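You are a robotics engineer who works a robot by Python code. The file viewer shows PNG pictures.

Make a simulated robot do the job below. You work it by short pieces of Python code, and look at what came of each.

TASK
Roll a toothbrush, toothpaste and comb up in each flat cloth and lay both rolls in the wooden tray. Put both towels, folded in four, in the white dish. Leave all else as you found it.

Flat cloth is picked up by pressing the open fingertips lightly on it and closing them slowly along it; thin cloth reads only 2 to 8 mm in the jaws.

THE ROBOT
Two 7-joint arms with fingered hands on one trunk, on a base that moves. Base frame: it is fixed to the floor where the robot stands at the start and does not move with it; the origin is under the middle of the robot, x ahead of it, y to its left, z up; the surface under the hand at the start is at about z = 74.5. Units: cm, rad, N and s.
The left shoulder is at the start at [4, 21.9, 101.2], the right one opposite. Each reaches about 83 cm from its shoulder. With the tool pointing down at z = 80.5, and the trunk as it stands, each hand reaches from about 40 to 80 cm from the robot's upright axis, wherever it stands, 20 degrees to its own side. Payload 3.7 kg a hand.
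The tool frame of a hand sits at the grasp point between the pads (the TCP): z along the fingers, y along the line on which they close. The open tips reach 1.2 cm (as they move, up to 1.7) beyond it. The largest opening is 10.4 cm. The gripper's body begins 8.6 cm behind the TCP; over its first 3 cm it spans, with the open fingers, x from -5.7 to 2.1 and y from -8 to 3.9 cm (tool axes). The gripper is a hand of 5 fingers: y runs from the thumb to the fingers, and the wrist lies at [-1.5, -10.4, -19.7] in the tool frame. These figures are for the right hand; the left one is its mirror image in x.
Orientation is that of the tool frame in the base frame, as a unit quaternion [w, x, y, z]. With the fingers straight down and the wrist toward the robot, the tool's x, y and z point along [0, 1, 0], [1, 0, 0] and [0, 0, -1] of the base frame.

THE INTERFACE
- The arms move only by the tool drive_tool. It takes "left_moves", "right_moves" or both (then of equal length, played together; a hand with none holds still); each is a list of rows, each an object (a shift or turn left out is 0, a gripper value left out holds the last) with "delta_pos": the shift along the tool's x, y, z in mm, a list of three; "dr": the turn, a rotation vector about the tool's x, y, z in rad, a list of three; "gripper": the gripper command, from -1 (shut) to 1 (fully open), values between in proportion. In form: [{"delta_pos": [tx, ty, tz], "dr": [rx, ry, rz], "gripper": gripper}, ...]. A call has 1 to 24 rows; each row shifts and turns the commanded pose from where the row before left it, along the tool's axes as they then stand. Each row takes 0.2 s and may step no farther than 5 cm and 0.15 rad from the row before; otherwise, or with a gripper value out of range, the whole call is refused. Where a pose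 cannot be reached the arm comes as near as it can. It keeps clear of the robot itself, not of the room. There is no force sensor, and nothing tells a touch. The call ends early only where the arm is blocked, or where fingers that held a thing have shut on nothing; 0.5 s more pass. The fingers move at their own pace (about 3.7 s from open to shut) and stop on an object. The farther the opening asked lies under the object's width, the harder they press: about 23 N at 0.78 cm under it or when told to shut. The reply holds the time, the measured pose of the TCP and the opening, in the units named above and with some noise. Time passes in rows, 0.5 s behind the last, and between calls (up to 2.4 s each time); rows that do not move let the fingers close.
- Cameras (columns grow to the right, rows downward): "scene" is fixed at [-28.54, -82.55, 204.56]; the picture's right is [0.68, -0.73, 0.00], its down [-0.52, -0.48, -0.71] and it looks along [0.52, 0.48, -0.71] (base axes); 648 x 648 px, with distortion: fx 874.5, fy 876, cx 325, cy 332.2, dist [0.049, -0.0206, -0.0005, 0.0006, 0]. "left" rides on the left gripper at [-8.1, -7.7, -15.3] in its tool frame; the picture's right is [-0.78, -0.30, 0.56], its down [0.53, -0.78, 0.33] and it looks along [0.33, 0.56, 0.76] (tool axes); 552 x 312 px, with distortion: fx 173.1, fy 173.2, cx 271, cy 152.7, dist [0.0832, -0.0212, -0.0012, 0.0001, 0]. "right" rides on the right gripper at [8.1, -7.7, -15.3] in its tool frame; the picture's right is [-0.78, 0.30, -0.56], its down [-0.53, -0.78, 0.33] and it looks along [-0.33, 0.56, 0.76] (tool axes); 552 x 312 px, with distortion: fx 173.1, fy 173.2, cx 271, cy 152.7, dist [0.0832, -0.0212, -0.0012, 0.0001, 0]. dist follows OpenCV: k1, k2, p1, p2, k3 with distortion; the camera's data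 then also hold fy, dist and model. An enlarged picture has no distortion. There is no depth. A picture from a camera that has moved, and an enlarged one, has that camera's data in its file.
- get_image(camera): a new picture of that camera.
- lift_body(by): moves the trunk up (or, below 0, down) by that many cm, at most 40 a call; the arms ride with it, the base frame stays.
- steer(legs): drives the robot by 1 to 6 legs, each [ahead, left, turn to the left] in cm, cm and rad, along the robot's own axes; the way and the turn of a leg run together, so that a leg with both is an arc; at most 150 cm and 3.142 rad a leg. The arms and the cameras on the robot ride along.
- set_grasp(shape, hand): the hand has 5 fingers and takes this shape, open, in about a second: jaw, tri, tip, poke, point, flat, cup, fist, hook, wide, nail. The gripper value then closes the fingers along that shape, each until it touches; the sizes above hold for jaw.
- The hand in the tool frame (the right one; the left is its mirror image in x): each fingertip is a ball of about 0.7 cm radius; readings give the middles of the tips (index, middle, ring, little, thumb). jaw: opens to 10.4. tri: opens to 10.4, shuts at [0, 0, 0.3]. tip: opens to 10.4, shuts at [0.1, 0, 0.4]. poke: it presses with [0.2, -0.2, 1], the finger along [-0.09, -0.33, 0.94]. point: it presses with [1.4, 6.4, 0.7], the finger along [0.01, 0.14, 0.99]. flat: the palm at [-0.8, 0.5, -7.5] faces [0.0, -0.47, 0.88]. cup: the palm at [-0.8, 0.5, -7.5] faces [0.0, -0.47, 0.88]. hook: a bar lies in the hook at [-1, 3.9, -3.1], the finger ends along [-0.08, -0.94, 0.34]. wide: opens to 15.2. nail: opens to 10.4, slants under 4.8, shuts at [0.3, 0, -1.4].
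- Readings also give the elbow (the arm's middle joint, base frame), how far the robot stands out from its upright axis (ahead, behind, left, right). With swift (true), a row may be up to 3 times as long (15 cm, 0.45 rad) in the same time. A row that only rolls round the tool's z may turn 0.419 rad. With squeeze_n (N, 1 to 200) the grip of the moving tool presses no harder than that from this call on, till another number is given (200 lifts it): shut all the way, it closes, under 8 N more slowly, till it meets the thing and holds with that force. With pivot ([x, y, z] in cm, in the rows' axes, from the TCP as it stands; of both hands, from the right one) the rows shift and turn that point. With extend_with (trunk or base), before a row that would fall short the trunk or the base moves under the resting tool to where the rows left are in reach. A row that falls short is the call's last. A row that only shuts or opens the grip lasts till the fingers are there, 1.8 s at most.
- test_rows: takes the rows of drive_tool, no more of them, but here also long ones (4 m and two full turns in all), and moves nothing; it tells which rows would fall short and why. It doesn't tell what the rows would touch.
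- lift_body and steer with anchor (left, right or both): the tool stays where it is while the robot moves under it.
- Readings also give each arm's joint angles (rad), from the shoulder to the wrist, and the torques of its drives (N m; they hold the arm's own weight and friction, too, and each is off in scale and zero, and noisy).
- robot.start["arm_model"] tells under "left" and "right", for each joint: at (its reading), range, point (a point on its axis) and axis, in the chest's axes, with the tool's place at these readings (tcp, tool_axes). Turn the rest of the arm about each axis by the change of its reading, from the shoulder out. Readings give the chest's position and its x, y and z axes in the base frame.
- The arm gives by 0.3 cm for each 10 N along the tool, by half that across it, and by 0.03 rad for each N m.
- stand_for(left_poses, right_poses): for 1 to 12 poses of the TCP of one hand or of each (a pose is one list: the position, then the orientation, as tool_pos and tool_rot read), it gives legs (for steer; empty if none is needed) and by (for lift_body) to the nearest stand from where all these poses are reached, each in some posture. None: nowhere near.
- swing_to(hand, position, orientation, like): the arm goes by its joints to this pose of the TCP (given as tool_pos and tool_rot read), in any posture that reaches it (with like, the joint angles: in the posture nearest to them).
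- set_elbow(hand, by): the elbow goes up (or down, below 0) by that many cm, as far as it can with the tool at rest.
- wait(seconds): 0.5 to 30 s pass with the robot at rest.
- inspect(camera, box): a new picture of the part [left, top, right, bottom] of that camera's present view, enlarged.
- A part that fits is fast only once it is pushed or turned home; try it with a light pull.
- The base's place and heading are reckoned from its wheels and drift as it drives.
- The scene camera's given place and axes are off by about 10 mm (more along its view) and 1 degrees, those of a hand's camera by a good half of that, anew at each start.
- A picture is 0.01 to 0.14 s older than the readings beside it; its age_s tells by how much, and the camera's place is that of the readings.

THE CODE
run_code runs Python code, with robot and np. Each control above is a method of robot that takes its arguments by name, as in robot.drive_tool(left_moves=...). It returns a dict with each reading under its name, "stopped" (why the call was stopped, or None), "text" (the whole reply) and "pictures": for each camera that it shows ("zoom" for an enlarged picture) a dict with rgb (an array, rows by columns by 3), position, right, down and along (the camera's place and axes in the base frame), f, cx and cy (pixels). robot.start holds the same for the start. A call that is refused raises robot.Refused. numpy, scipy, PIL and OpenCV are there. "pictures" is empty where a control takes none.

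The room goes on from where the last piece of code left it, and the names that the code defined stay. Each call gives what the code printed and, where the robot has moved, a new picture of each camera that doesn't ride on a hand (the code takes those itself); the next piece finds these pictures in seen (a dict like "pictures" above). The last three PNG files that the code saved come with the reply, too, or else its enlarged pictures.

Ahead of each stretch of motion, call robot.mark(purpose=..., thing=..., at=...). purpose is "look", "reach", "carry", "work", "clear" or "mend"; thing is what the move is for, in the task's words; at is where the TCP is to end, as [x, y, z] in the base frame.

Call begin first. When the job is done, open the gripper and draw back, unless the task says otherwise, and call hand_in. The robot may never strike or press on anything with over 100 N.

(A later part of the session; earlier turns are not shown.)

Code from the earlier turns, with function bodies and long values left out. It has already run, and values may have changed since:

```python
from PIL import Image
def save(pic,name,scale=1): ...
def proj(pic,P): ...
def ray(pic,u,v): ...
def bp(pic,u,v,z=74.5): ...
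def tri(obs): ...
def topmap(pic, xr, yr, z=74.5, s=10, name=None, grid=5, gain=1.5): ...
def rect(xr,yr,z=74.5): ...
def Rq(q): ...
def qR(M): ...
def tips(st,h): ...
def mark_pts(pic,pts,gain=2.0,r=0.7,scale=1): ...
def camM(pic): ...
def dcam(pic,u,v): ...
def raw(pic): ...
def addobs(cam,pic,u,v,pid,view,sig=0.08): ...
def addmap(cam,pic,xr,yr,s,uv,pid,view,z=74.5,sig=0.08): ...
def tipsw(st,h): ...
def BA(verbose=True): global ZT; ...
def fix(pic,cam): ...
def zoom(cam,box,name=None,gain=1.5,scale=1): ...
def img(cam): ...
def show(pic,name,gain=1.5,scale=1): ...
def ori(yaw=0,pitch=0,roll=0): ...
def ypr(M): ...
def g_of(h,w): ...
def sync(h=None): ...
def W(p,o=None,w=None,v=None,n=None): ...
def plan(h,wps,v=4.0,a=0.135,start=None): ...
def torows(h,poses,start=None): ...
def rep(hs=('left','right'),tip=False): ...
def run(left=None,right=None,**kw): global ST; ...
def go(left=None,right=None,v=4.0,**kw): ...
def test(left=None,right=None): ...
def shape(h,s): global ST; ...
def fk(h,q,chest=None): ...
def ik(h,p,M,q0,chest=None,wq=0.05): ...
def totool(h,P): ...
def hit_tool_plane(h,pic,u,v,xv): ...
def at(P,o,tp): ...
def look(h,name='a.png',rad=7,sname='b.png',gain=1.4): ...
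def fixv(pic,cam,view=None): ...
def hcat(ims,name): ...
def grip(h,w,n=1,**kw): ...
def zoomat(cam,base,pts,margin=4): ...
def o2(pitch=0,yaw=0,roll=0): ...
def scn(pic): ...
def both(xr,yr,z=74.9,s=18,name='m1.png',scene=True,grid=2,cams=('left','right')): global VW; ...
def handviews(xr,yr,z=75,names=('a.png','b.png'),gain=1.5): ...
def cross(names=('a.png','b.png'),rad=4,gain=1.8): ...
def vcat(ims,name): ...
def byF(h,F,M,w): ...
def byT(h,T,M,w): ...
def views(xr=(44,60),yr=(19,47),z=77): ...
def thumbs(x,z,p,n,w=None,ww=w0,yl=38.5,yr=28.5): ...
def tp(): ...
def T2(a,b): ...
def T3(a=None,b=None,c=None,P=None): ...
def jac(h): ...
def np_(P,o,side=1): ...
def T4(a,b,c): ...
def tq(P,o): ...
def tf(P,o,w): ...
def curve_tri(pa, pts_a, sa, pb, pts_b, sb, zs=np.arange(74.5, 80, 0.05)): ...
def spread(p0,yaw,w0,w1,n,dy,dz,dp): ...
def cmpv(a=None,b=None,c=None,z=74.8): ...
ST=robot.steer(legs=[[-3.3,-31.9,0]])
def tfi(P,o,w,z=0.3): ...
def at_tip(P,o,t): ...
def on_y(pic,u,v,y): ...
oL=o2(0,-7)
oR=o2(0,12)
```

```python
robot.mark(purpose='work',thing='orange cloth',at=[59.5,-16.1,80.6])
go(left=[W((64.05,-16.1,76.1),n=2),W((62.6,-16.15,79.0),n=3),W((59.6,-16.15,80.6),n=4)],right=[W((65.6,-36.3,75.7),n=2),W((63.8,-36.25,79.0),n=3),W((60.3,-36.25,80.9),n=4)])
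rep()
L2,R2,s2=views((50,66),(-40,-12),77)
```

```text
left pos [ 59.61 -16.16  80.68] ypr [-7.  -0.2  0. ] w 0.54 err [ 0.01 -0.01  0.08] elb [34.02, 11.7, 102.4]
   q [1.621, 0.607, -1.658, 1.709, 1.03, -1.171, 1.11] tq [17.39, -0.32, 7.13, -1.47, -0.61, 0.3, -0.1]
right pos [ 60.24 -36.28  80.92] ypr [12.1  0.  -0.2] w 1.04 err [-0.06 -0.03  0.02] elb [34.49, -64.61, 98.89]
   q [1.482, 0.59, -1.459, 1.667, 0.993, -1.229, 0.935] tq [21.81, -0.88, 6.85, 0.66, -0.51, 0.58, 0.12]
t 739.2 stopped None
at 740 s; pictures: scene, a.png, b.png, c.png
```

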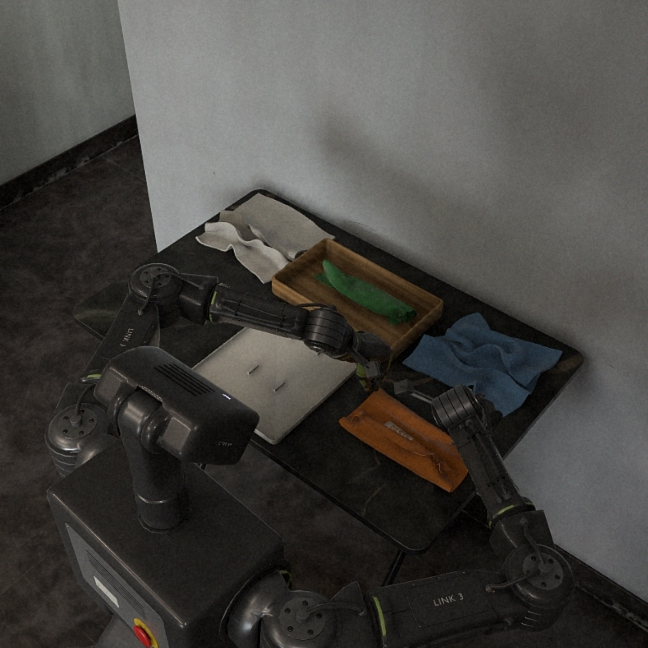

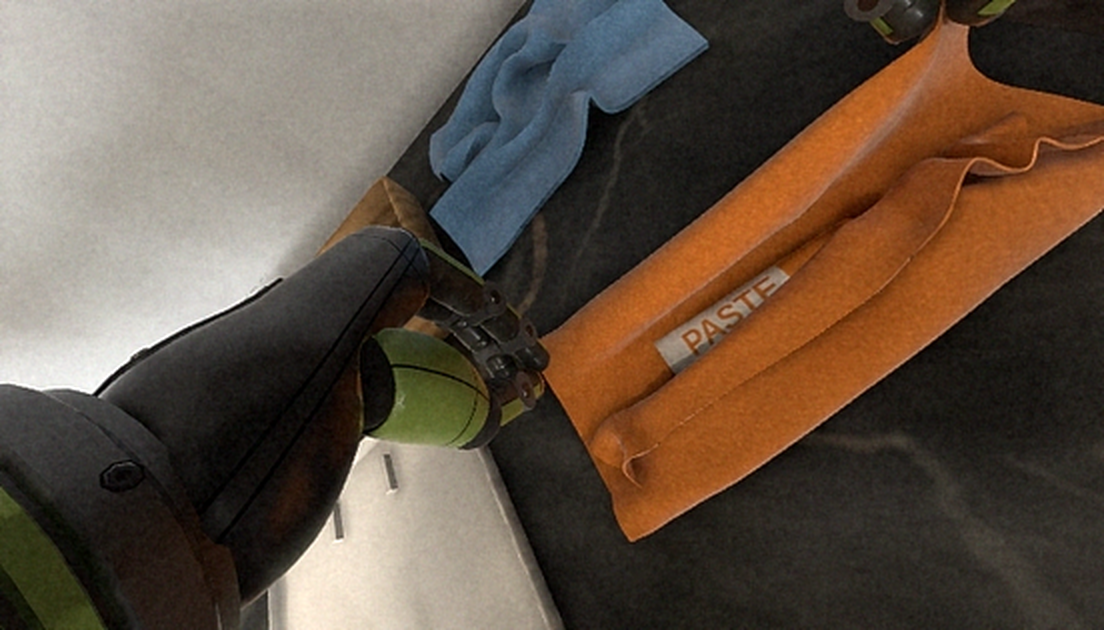

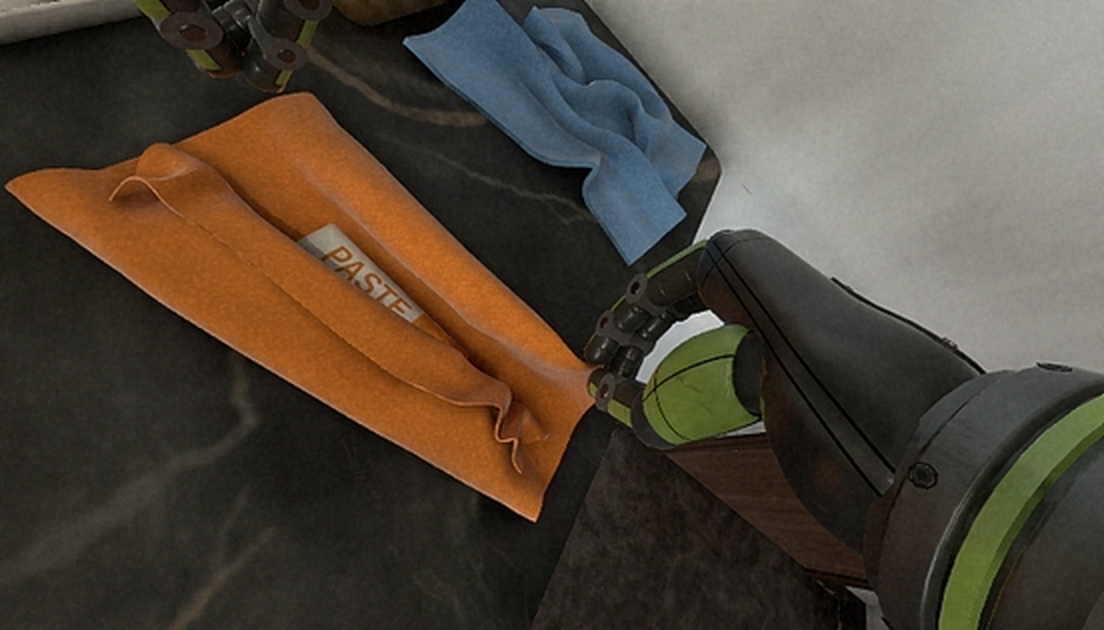

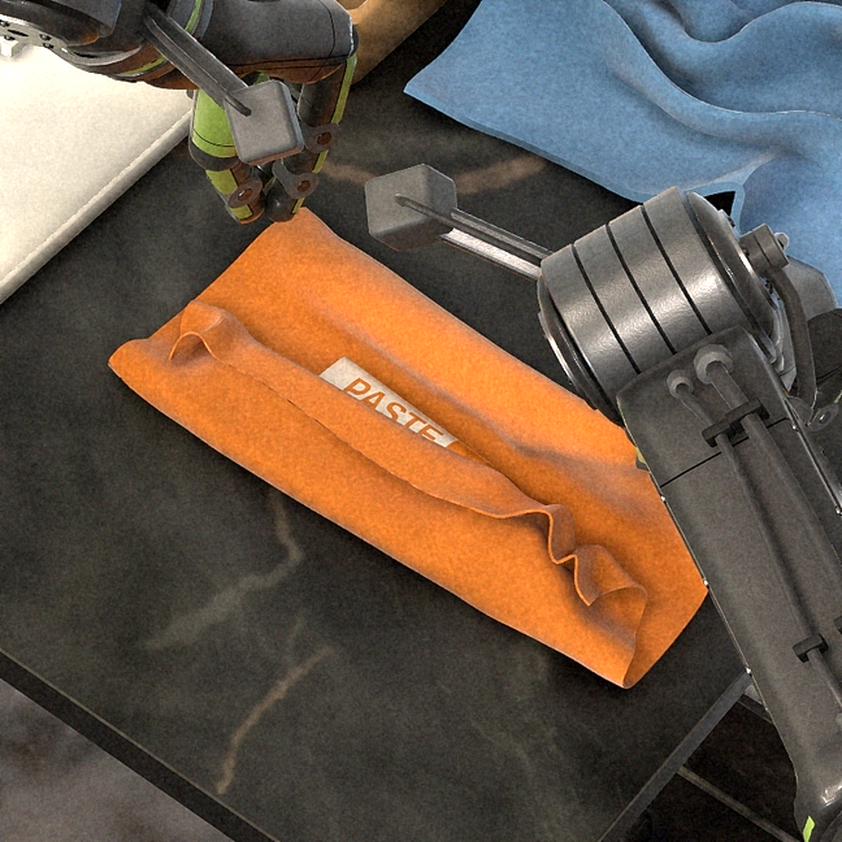

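```python
a=zoomat('right',img('right'),rect((58,68),(-24,-12),76)); c=scn(zoomat('scene',scn(img('scene')),rect((58,68),(-24,-12),76)))
show(a,'b.png',1.5,2); show(c,'c.png',2,1.3); R2=a; s2=c
both((50,70),(-42,-11),z=75.6,s=16,name='a.png')
```

```text
at 740 s; pictures: b.png, c.png, a.png
```

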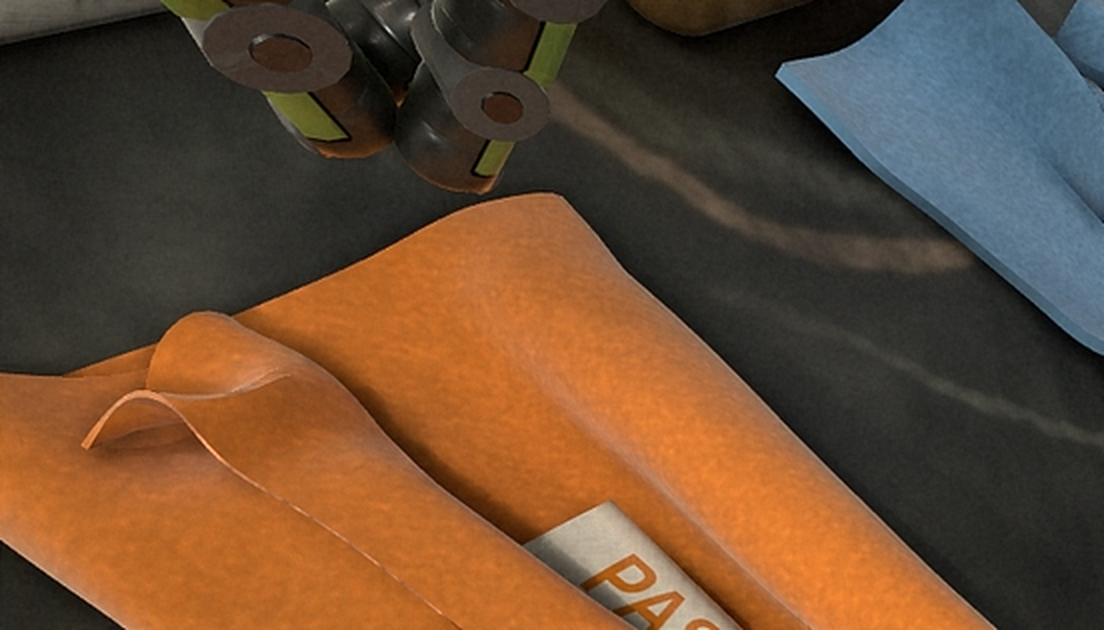

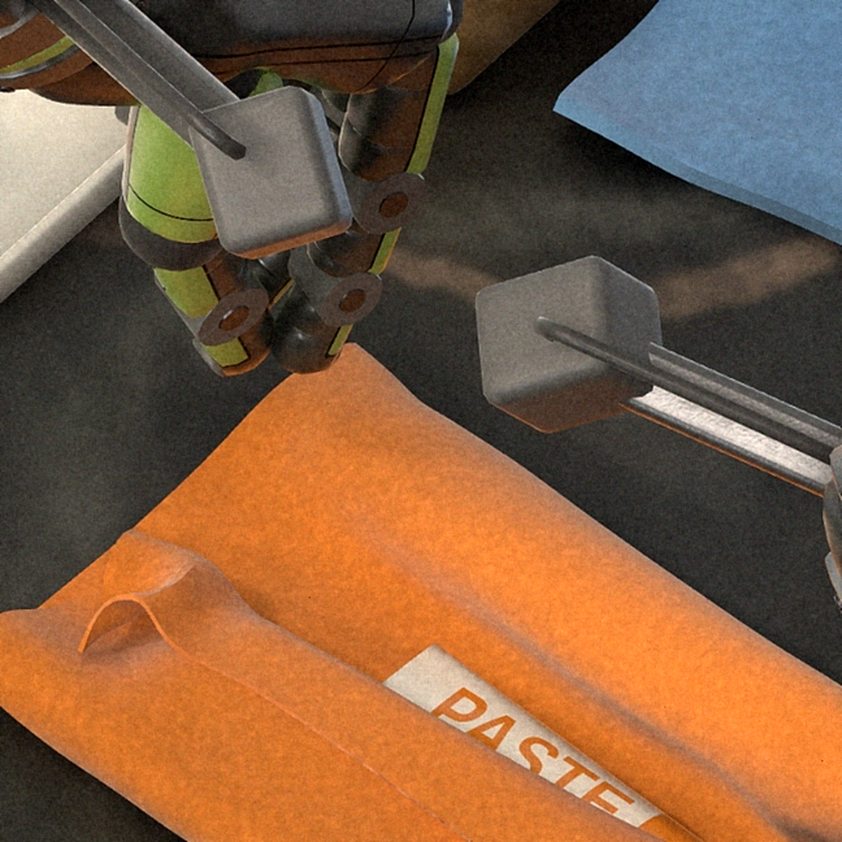

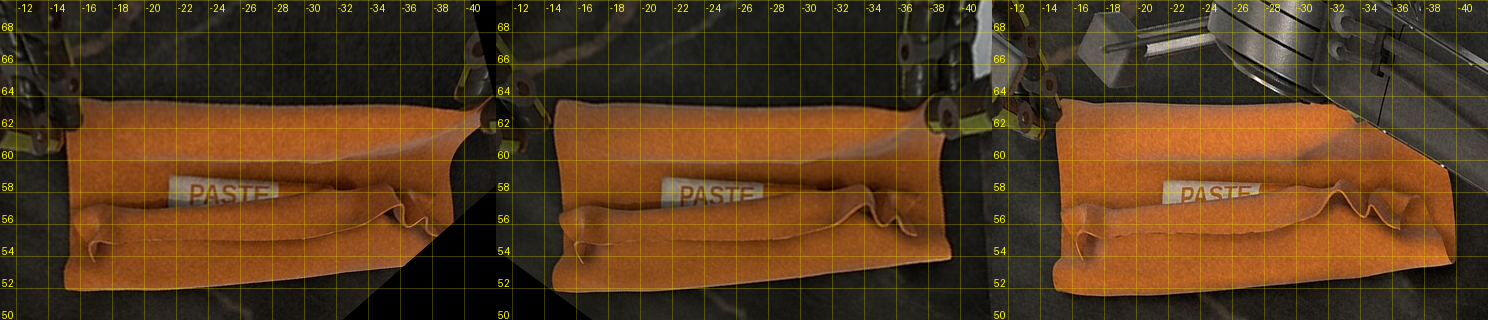

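```python
print(T3(None,(480,205),(290,378)),T3(None,(556,194),(352,344)),T3(None,(630,272),(415,400)),T3(None,(380,252),(215,450)))
robot.mark(purpose='mend',thing='far edge of the orange cloth',at=[62.5,-16.6,75.75])
go(left=[W((61.3,-16.5,79.8),w=3.4,n=3),W((62.5,-16.7,78.2),n=3)],squeeze_n=20)
L2,R2,s2=views((58,68),(-24,-12),76)
print(tips(ST,'left').round(2)[[0,1,4]])
```

```text
(array([ 61.29, -15.73,  76.97]), array([0.07, 0.07])) (array([ 62.33, -16.47,  77.69]), array([0.04, 0.04])) (array([ 63.25, -17.5 ,  76.01]), array([0.05, 0.05])) (array([ 59.58, -15.22,  75.81]), array([0.1, 0.1]))
[[ 64.75 -17.87  77.8 ]
 [ 64.93 -16.11  77.82]
 [ 59.93 -16.41  77.92]]
at 742 s; pictures: scene, a.png, b.png, c.png
```

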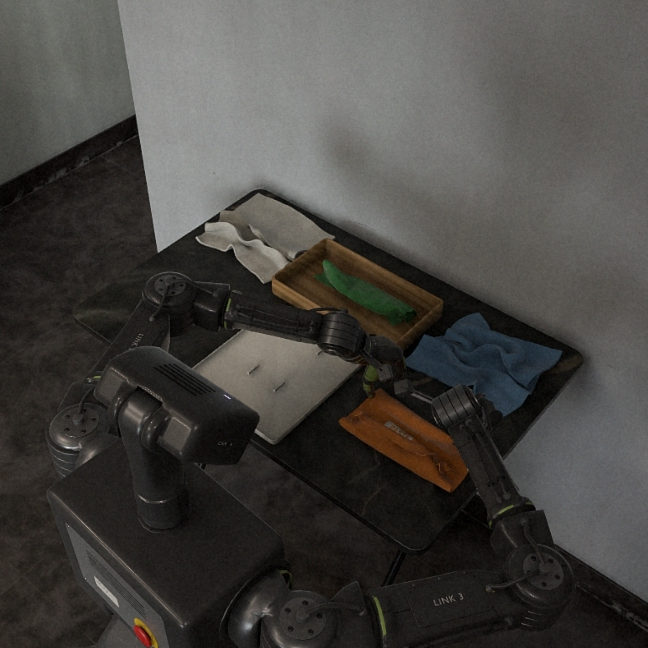

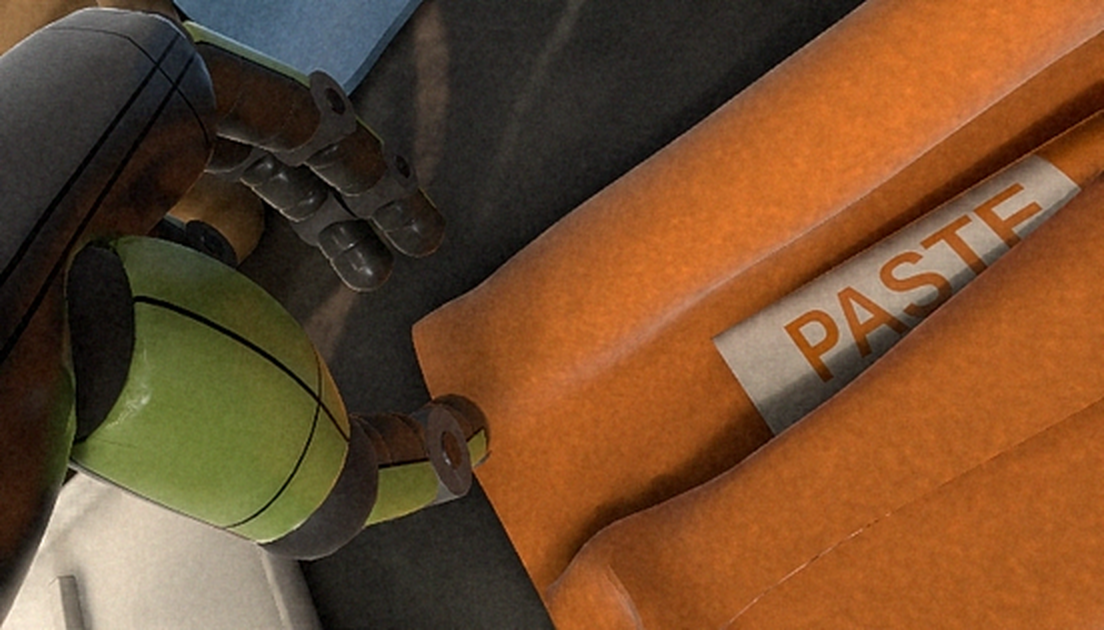

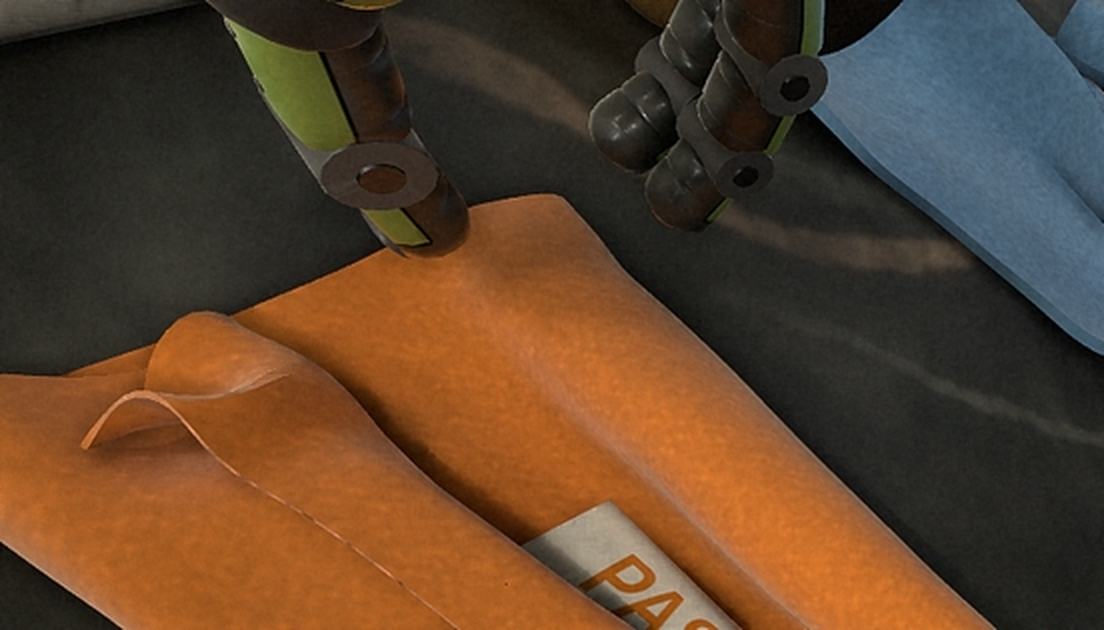

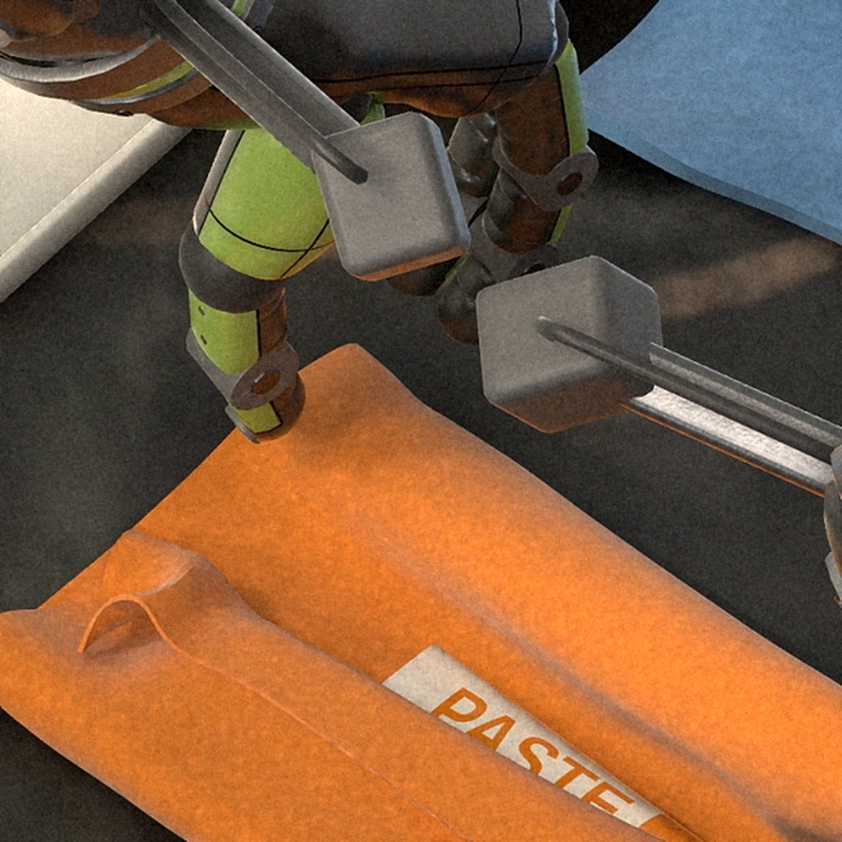

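```python
go(left=[W((62.75,-16.7,76.7),w=2.4,n=3),W((62.75,-16.7,75.8),n=2)])
rep(('left',))
go(left=[W((62.3,-16.65,75.8),w=1.3,n=2),W((61.9,-16.6,75.82),w=0,n=2),W(None,n=3)],squeeze_n=9)
rep(('left',),tip=True)
L2,R2,s2=views((58,68),(-24,-12),76)
```

```text
left pos [ 62.69 -16.83  76.07] ypr [-7.  -0.1 -0.1] w 2.36 err [-0.06 -0.13  0.27] elb [35.21, 9.49, 100.11]
   q [1.538, 0.531, -1.693, 1.539, 0.979, -1.059, 1.077] tq [16.05, -0.24, 5.74, -1.29, -0.33, 0.16, -0.13]
t 743.3 stopped None
left pos [ 61.87 -16.69  75.99] ypr [-7.  -0.2  0. ] w 0.86 err [-0.03 -0.09  0.17] elb [35.01, 10.0, 100.01]
   q [1.536, 0.548, -1.693, 1.581, 0.963, -1.073, 1.101] tq [16.39, 0.33, 5.85, -1.12, -0.47, 0.13, -0.09]
   tips [[-0.81, 0.91, 0.33], [0.91, 0.88, 0.2], [2.47, -0.65, -6.52], [3.66, -0.69, -7.01], [-0.09, -0.39, 0.15]]
t 745.5 stopped None
at 745 s; pictures: scene, a.png, b.png, c.png
```

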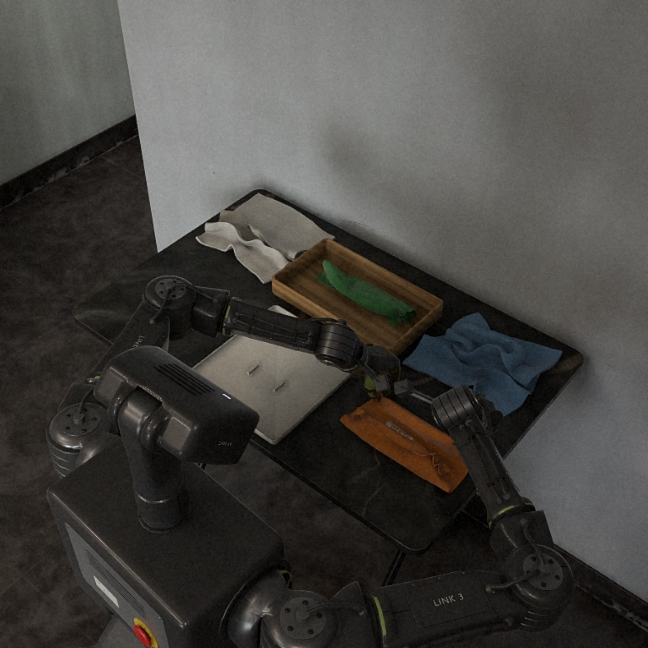

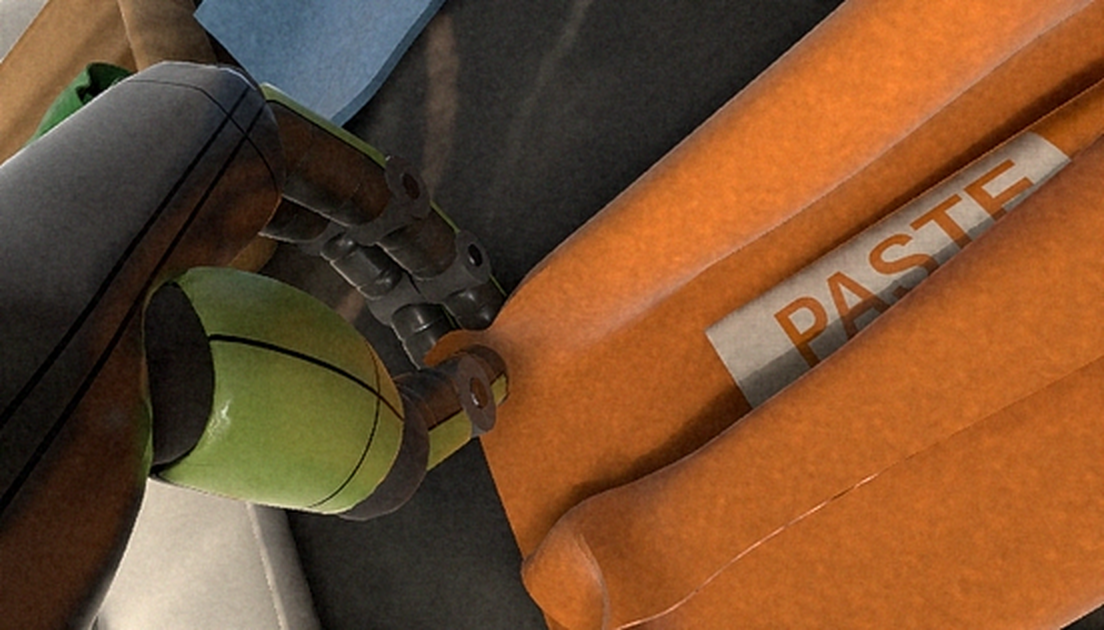

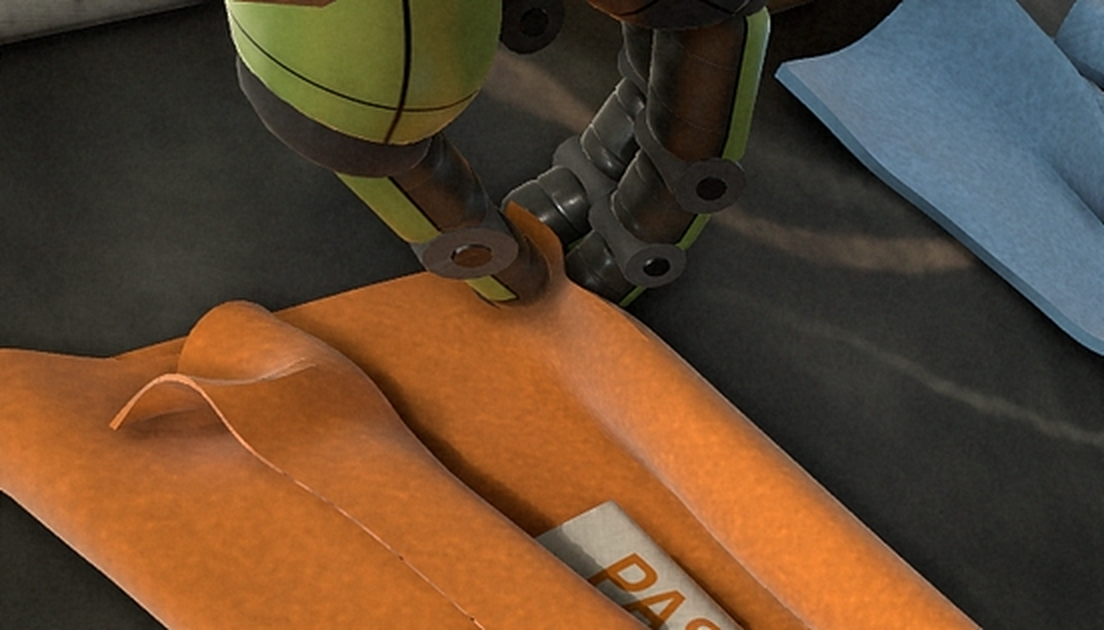

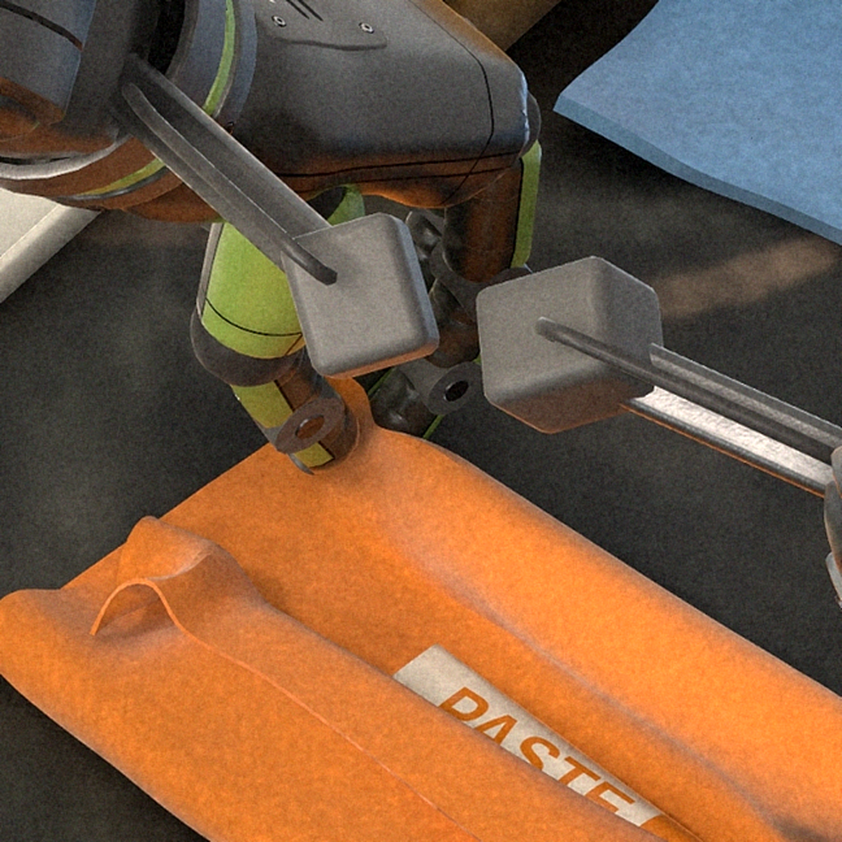

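```python
robot.mark(purpose='work',thing='orange cloth',at=[56.8,-16.5,80.6])
go(left=[W((61.9,-16.6,76.15),n=2),W((60.7,-16.55,78.6),n=3),W((58.8,-16.5,80.1),n=3),W((56.8,-16.5,80.7),n=3)],
   right=[W(None,n=2),W(None,n=3),W((59.2,-36.25,81.2),n=3),W((56.9,-36.25,81.5),n=3)])
rep()
L2,R2,s2=views((50,64),(-40,-12),77)
```

```text
left pos [ 56.8  -16.53  80.75] ypr [-7.1 -0.1  0.1] w 0.68 err [-0.   -0.03  0.05] elb [33.49, 12.51, 102.59]
   q [1.628, 0.639, -1.665, 1.827, 1.004, -1.215, 1.189] tq [16.66, -0.56, 7.08, -1.3, -0.74, 0.24, -0.05]
right pos [ 56.83 -36.2   81.46] ypr [12.1  0.1 -0.1] w 1.01 err [-0.07  0.05 -0.04] elb [33.61, -66.0, 99.0]
   q [1.477, 0.639, -1.443, 1.817, 0.974, -1.295, 1.016] tq [21.34, -0.92, 6.91, 0.61, -0.55, 0.41, 0.15]
t 748.7 stopped None
at 749 s; pictures: scene, a.png, b.png, c.png
```

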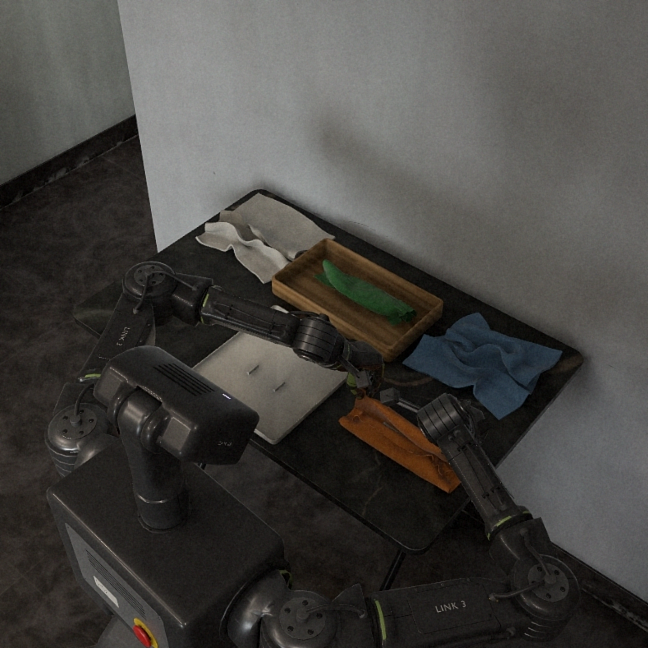

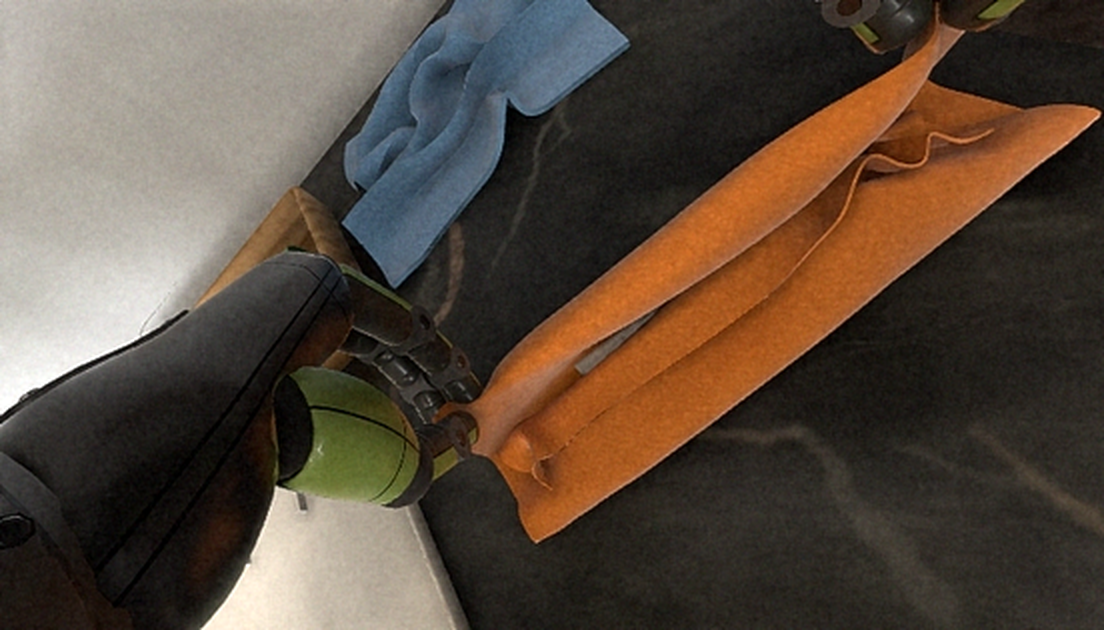

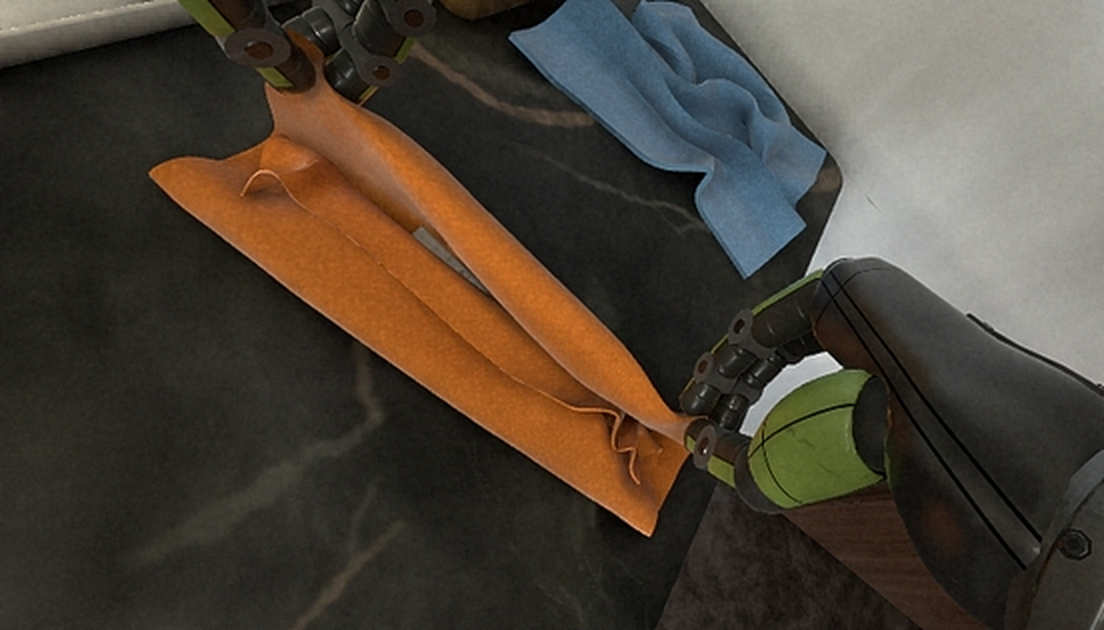

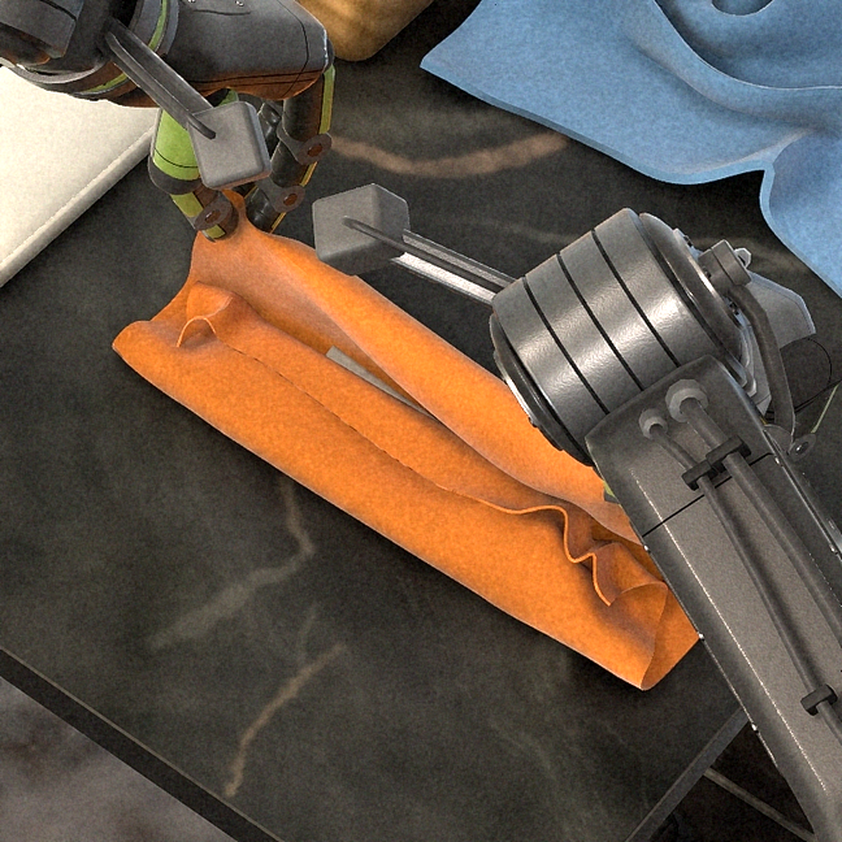

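```python
go(left=[W((54.8,-16.5,80.6),n=3),W((52.8,-16.5,79.7),n=3)],right=[W((55.0,-36.25,81.2),n=3),W((53.3,-36.25,80.2),n=3)])
rep()
L2,R2,s2=views((48,62),(-40,-12),77)
both((46,62),(-42,-11),z=76.6,s=22,name='c.png',scene=False)
```

```text
left pos [ 52.78 -16.47  79.77] ypr [-7.  -0.1  0.1] w 0.68 err [-0.02  0.03  0.07] elb [32.61, 13.8, 102.0]
   q [1.606, 0.689, -1.669, 1.991, 0.942, -1.272, 1.297] tq [15.63, -0.47, 6.95, -1.19, -0.64, 0.14, -0.09]
right pos [ 53.17 -36.2   80.17] ypr [12.1  0.1  0.1] w 1.01 err [-0.13  0.05 -0.03] elb [32.71, -67.2, 98.1]
   q [1.44, 0.686, -1.45, 1.967, 0.92, -1.333, 1.112] tq [19.2, 0.1, 6.49, 0.71, -0.65, 0.37, 0.16]
t 750.3 stopped None
at 751 s; pictures: scene, a.png, b.png, c.png
```

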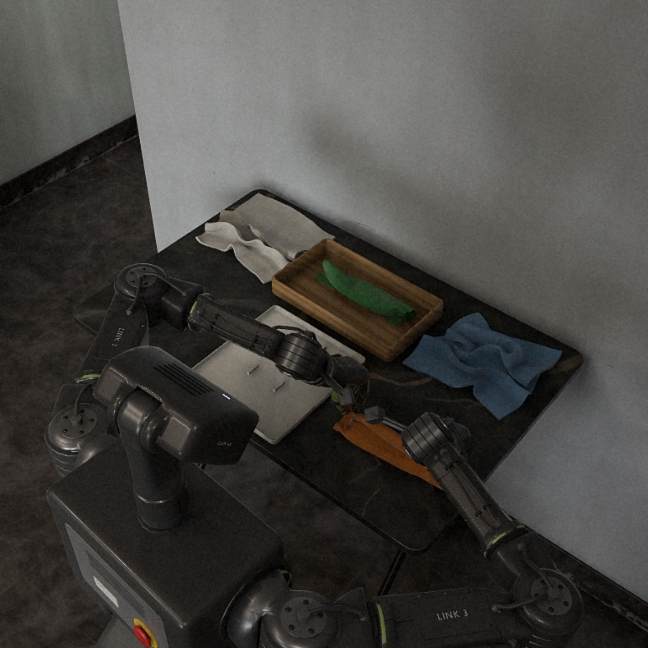

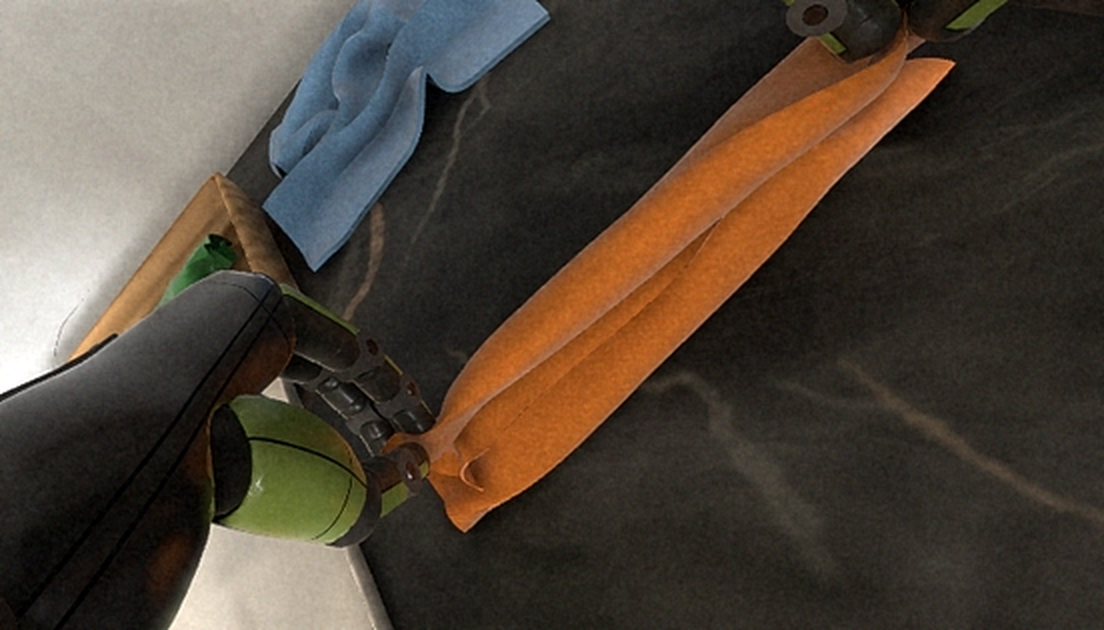

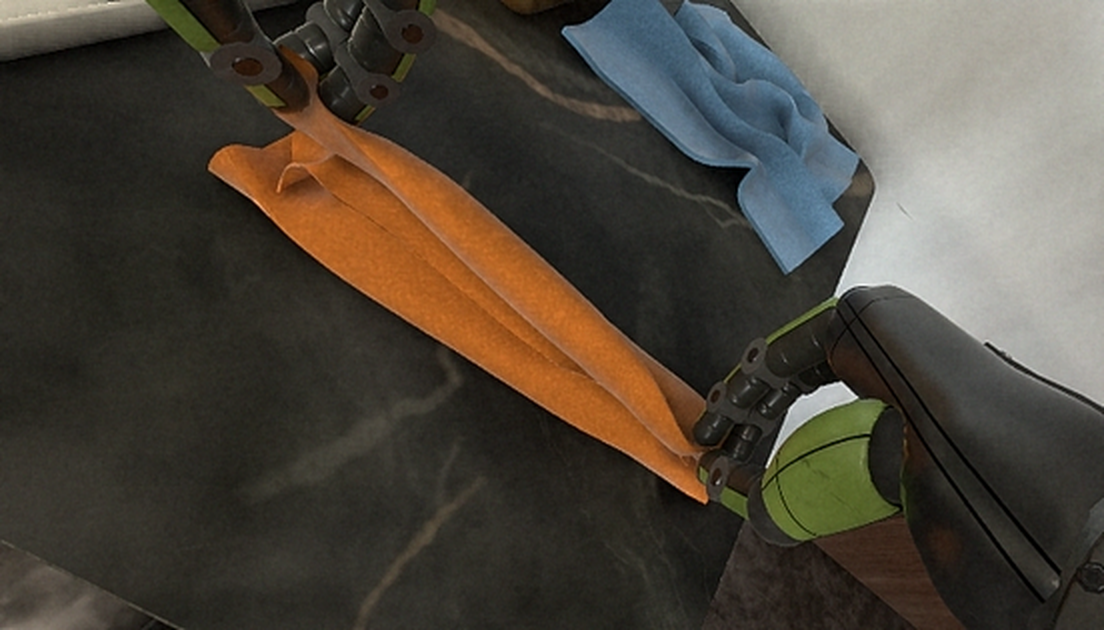

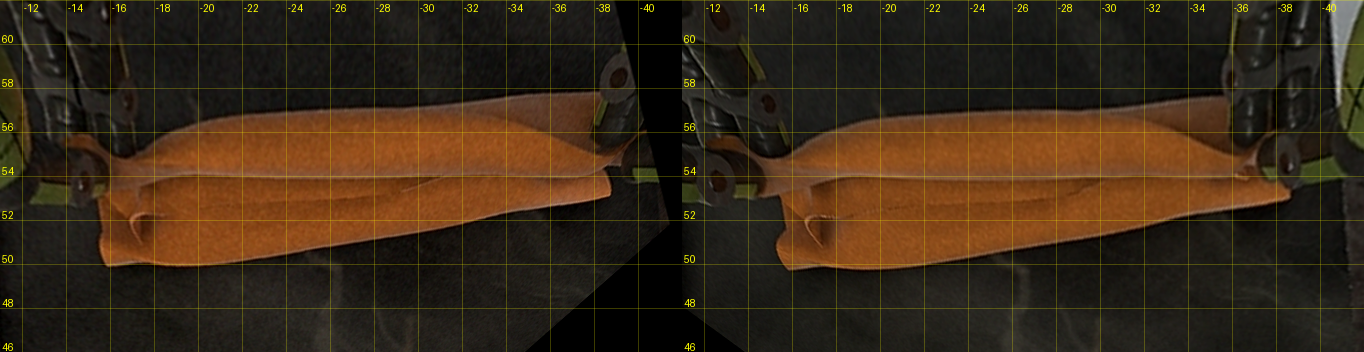

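```python
go(left=[W((51.6,-16.5,78.7),n=3),W((50.6,-16.5,77.5),n=3)],right=[W((51.4,-36.25,78.9),n=3),W((49.9,-36.25,77.3),n=3)])
rep()
L2,R2,s2=views((46,60),(-40,-12),77)
both((44,60),(-42,-11),z=76.6,s=22,name='c.png',scene=False)
```

```text
left pos [ 50.59 -16.55  77.51] ypr [-7.  -0.1  0.1] w 0.68 err [-0.01 -0.05  0.01] elb [32.31, 14.19, 100.99]
   q [1.571, 0.703, -1.709, 2.066, 0.867, -1.279, 1.377] tq [14.68, -0.35, 6.46, -0.72, -0.78, 0.07, -0.01]
right pos [ 49.86 -36.16  77.36] ypr [12.2  0.2  0. ] w 1.01 err [-0.04  0.09  0.06] elb [31.9, -68.09, 96.91]
   q [1.391, 0.721, -1.504, 2.086, 0.829, -1.34, 1.216] tq [17.56, 0.82, 6.05, 1.52, -0.79, 0.44, 0.17]
t 752.4 stopped None
at 753 s; pictures: scene, a.png, b.png, c.png
```

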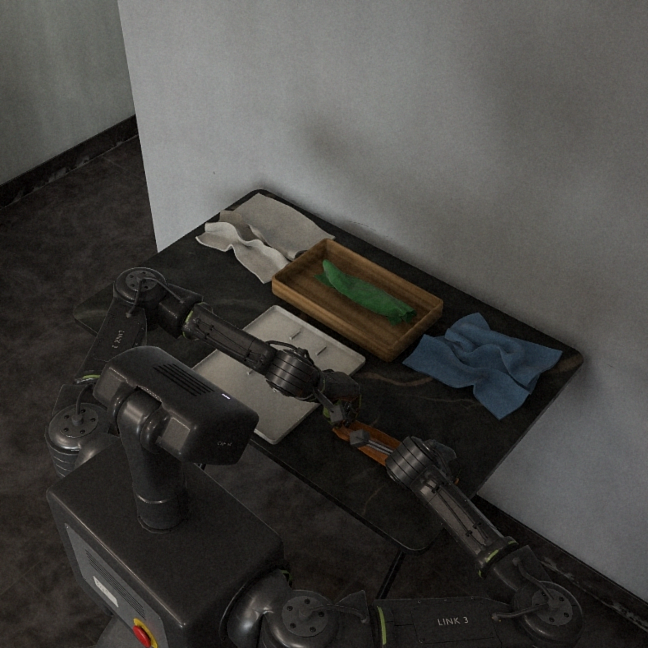

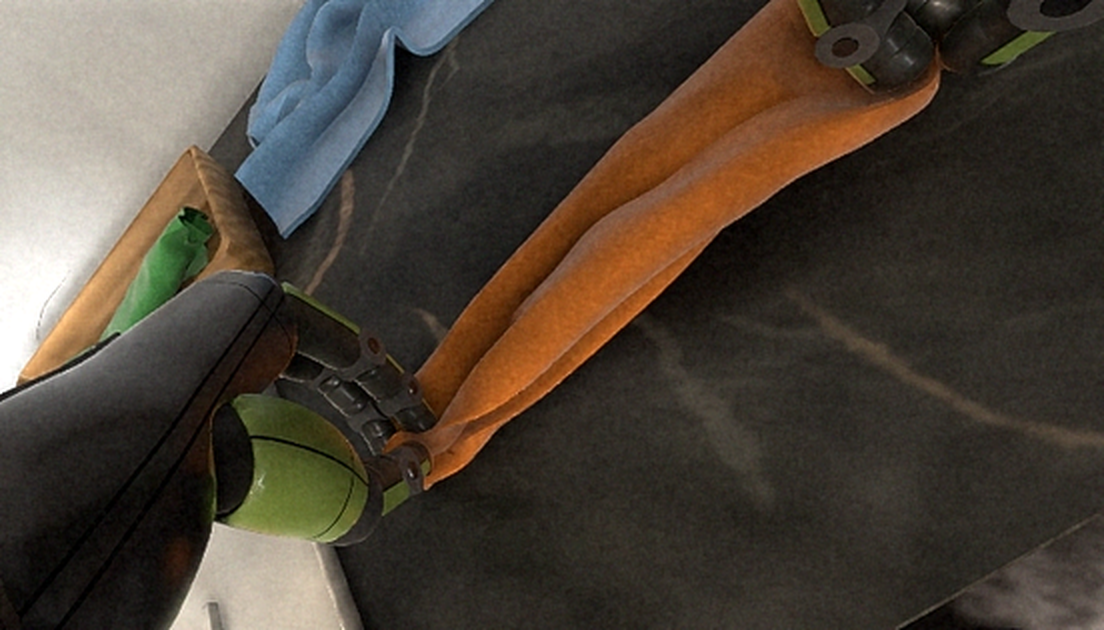

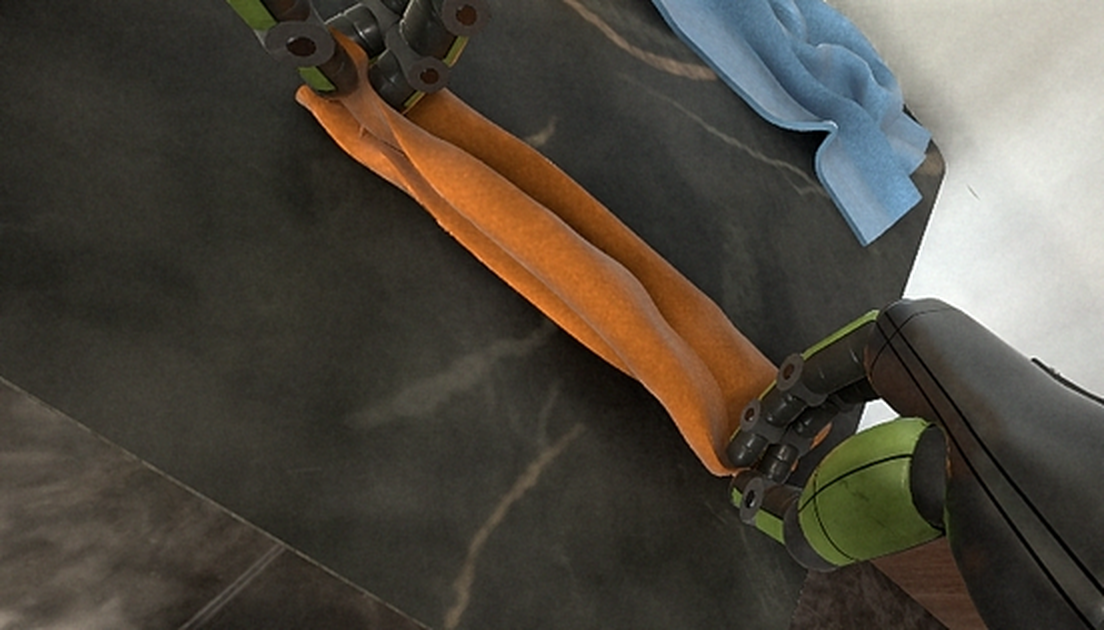

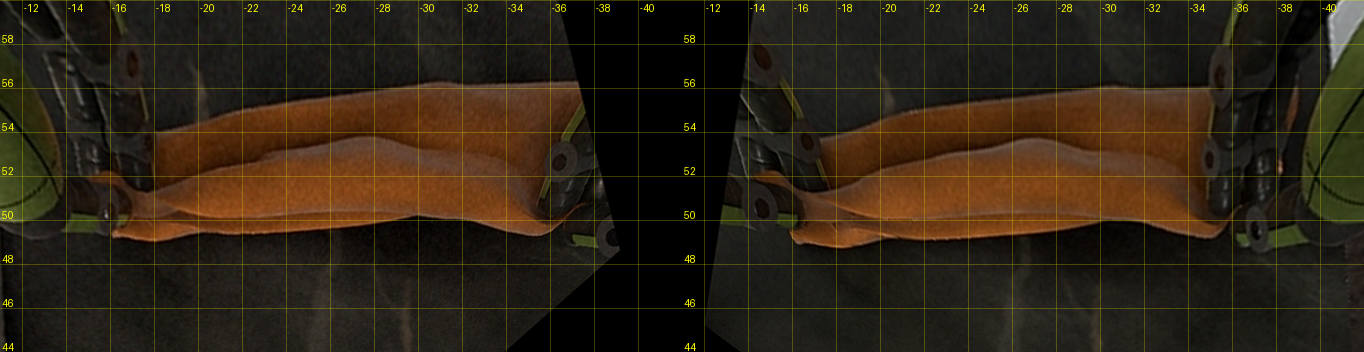

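```python
robot.mark(purpose='clear',thing='orange cloth',at=[50.2,-16.3,80])
go(left=[W((49.6,-16.4,77.5),w=2.2,n=4),W((50.0,-16.2,80.2),n=3)],right=[W((48.9,-36.45,77.3),w=2.2,n=4),W((49.6,-36.6,80.0),n=3)],squeeze_n=20)
rep()
L2,R2,s2=views((46,60),(-40,-12),77)
both((44,60),(-42,-11),z=76.6,s=22,name='m1.png',scene=False)
Image.open('a.png').save('a.png');Image.open('b.png').save('b.png')
```

```text
left pos [ 49.91 -16.22  80.25] ypr [-7.  -0.1  0.1] w 2.24 err [-0.09 -0.02  0.05] elb [31.91, 14.7, 102.19]
   q [1.616, 0.726, -1.665, 2.103, 0.935, -1.323, 1.353] tq [15.03, -0.64, 6.71, -1.2, -0.71, 0.08, -0.05]
right pos [ 49.58 -36.58  80.01] ypr [12.1  0.2  0. ] w 2.42 err [-0.02  0.02  0.01] elb [31.69, -68.5, 98.11]
   q [1.433, 0.735, -1.461, 2.108, 0.899, -1.382, 1.194] tq [18.61, -0.75, 6.23, 0.9, -0.79, 0.4, 0.2]
t 755.2 stopped None
at 755 s; pictures: scene, m1.png, a.png, b.png
```

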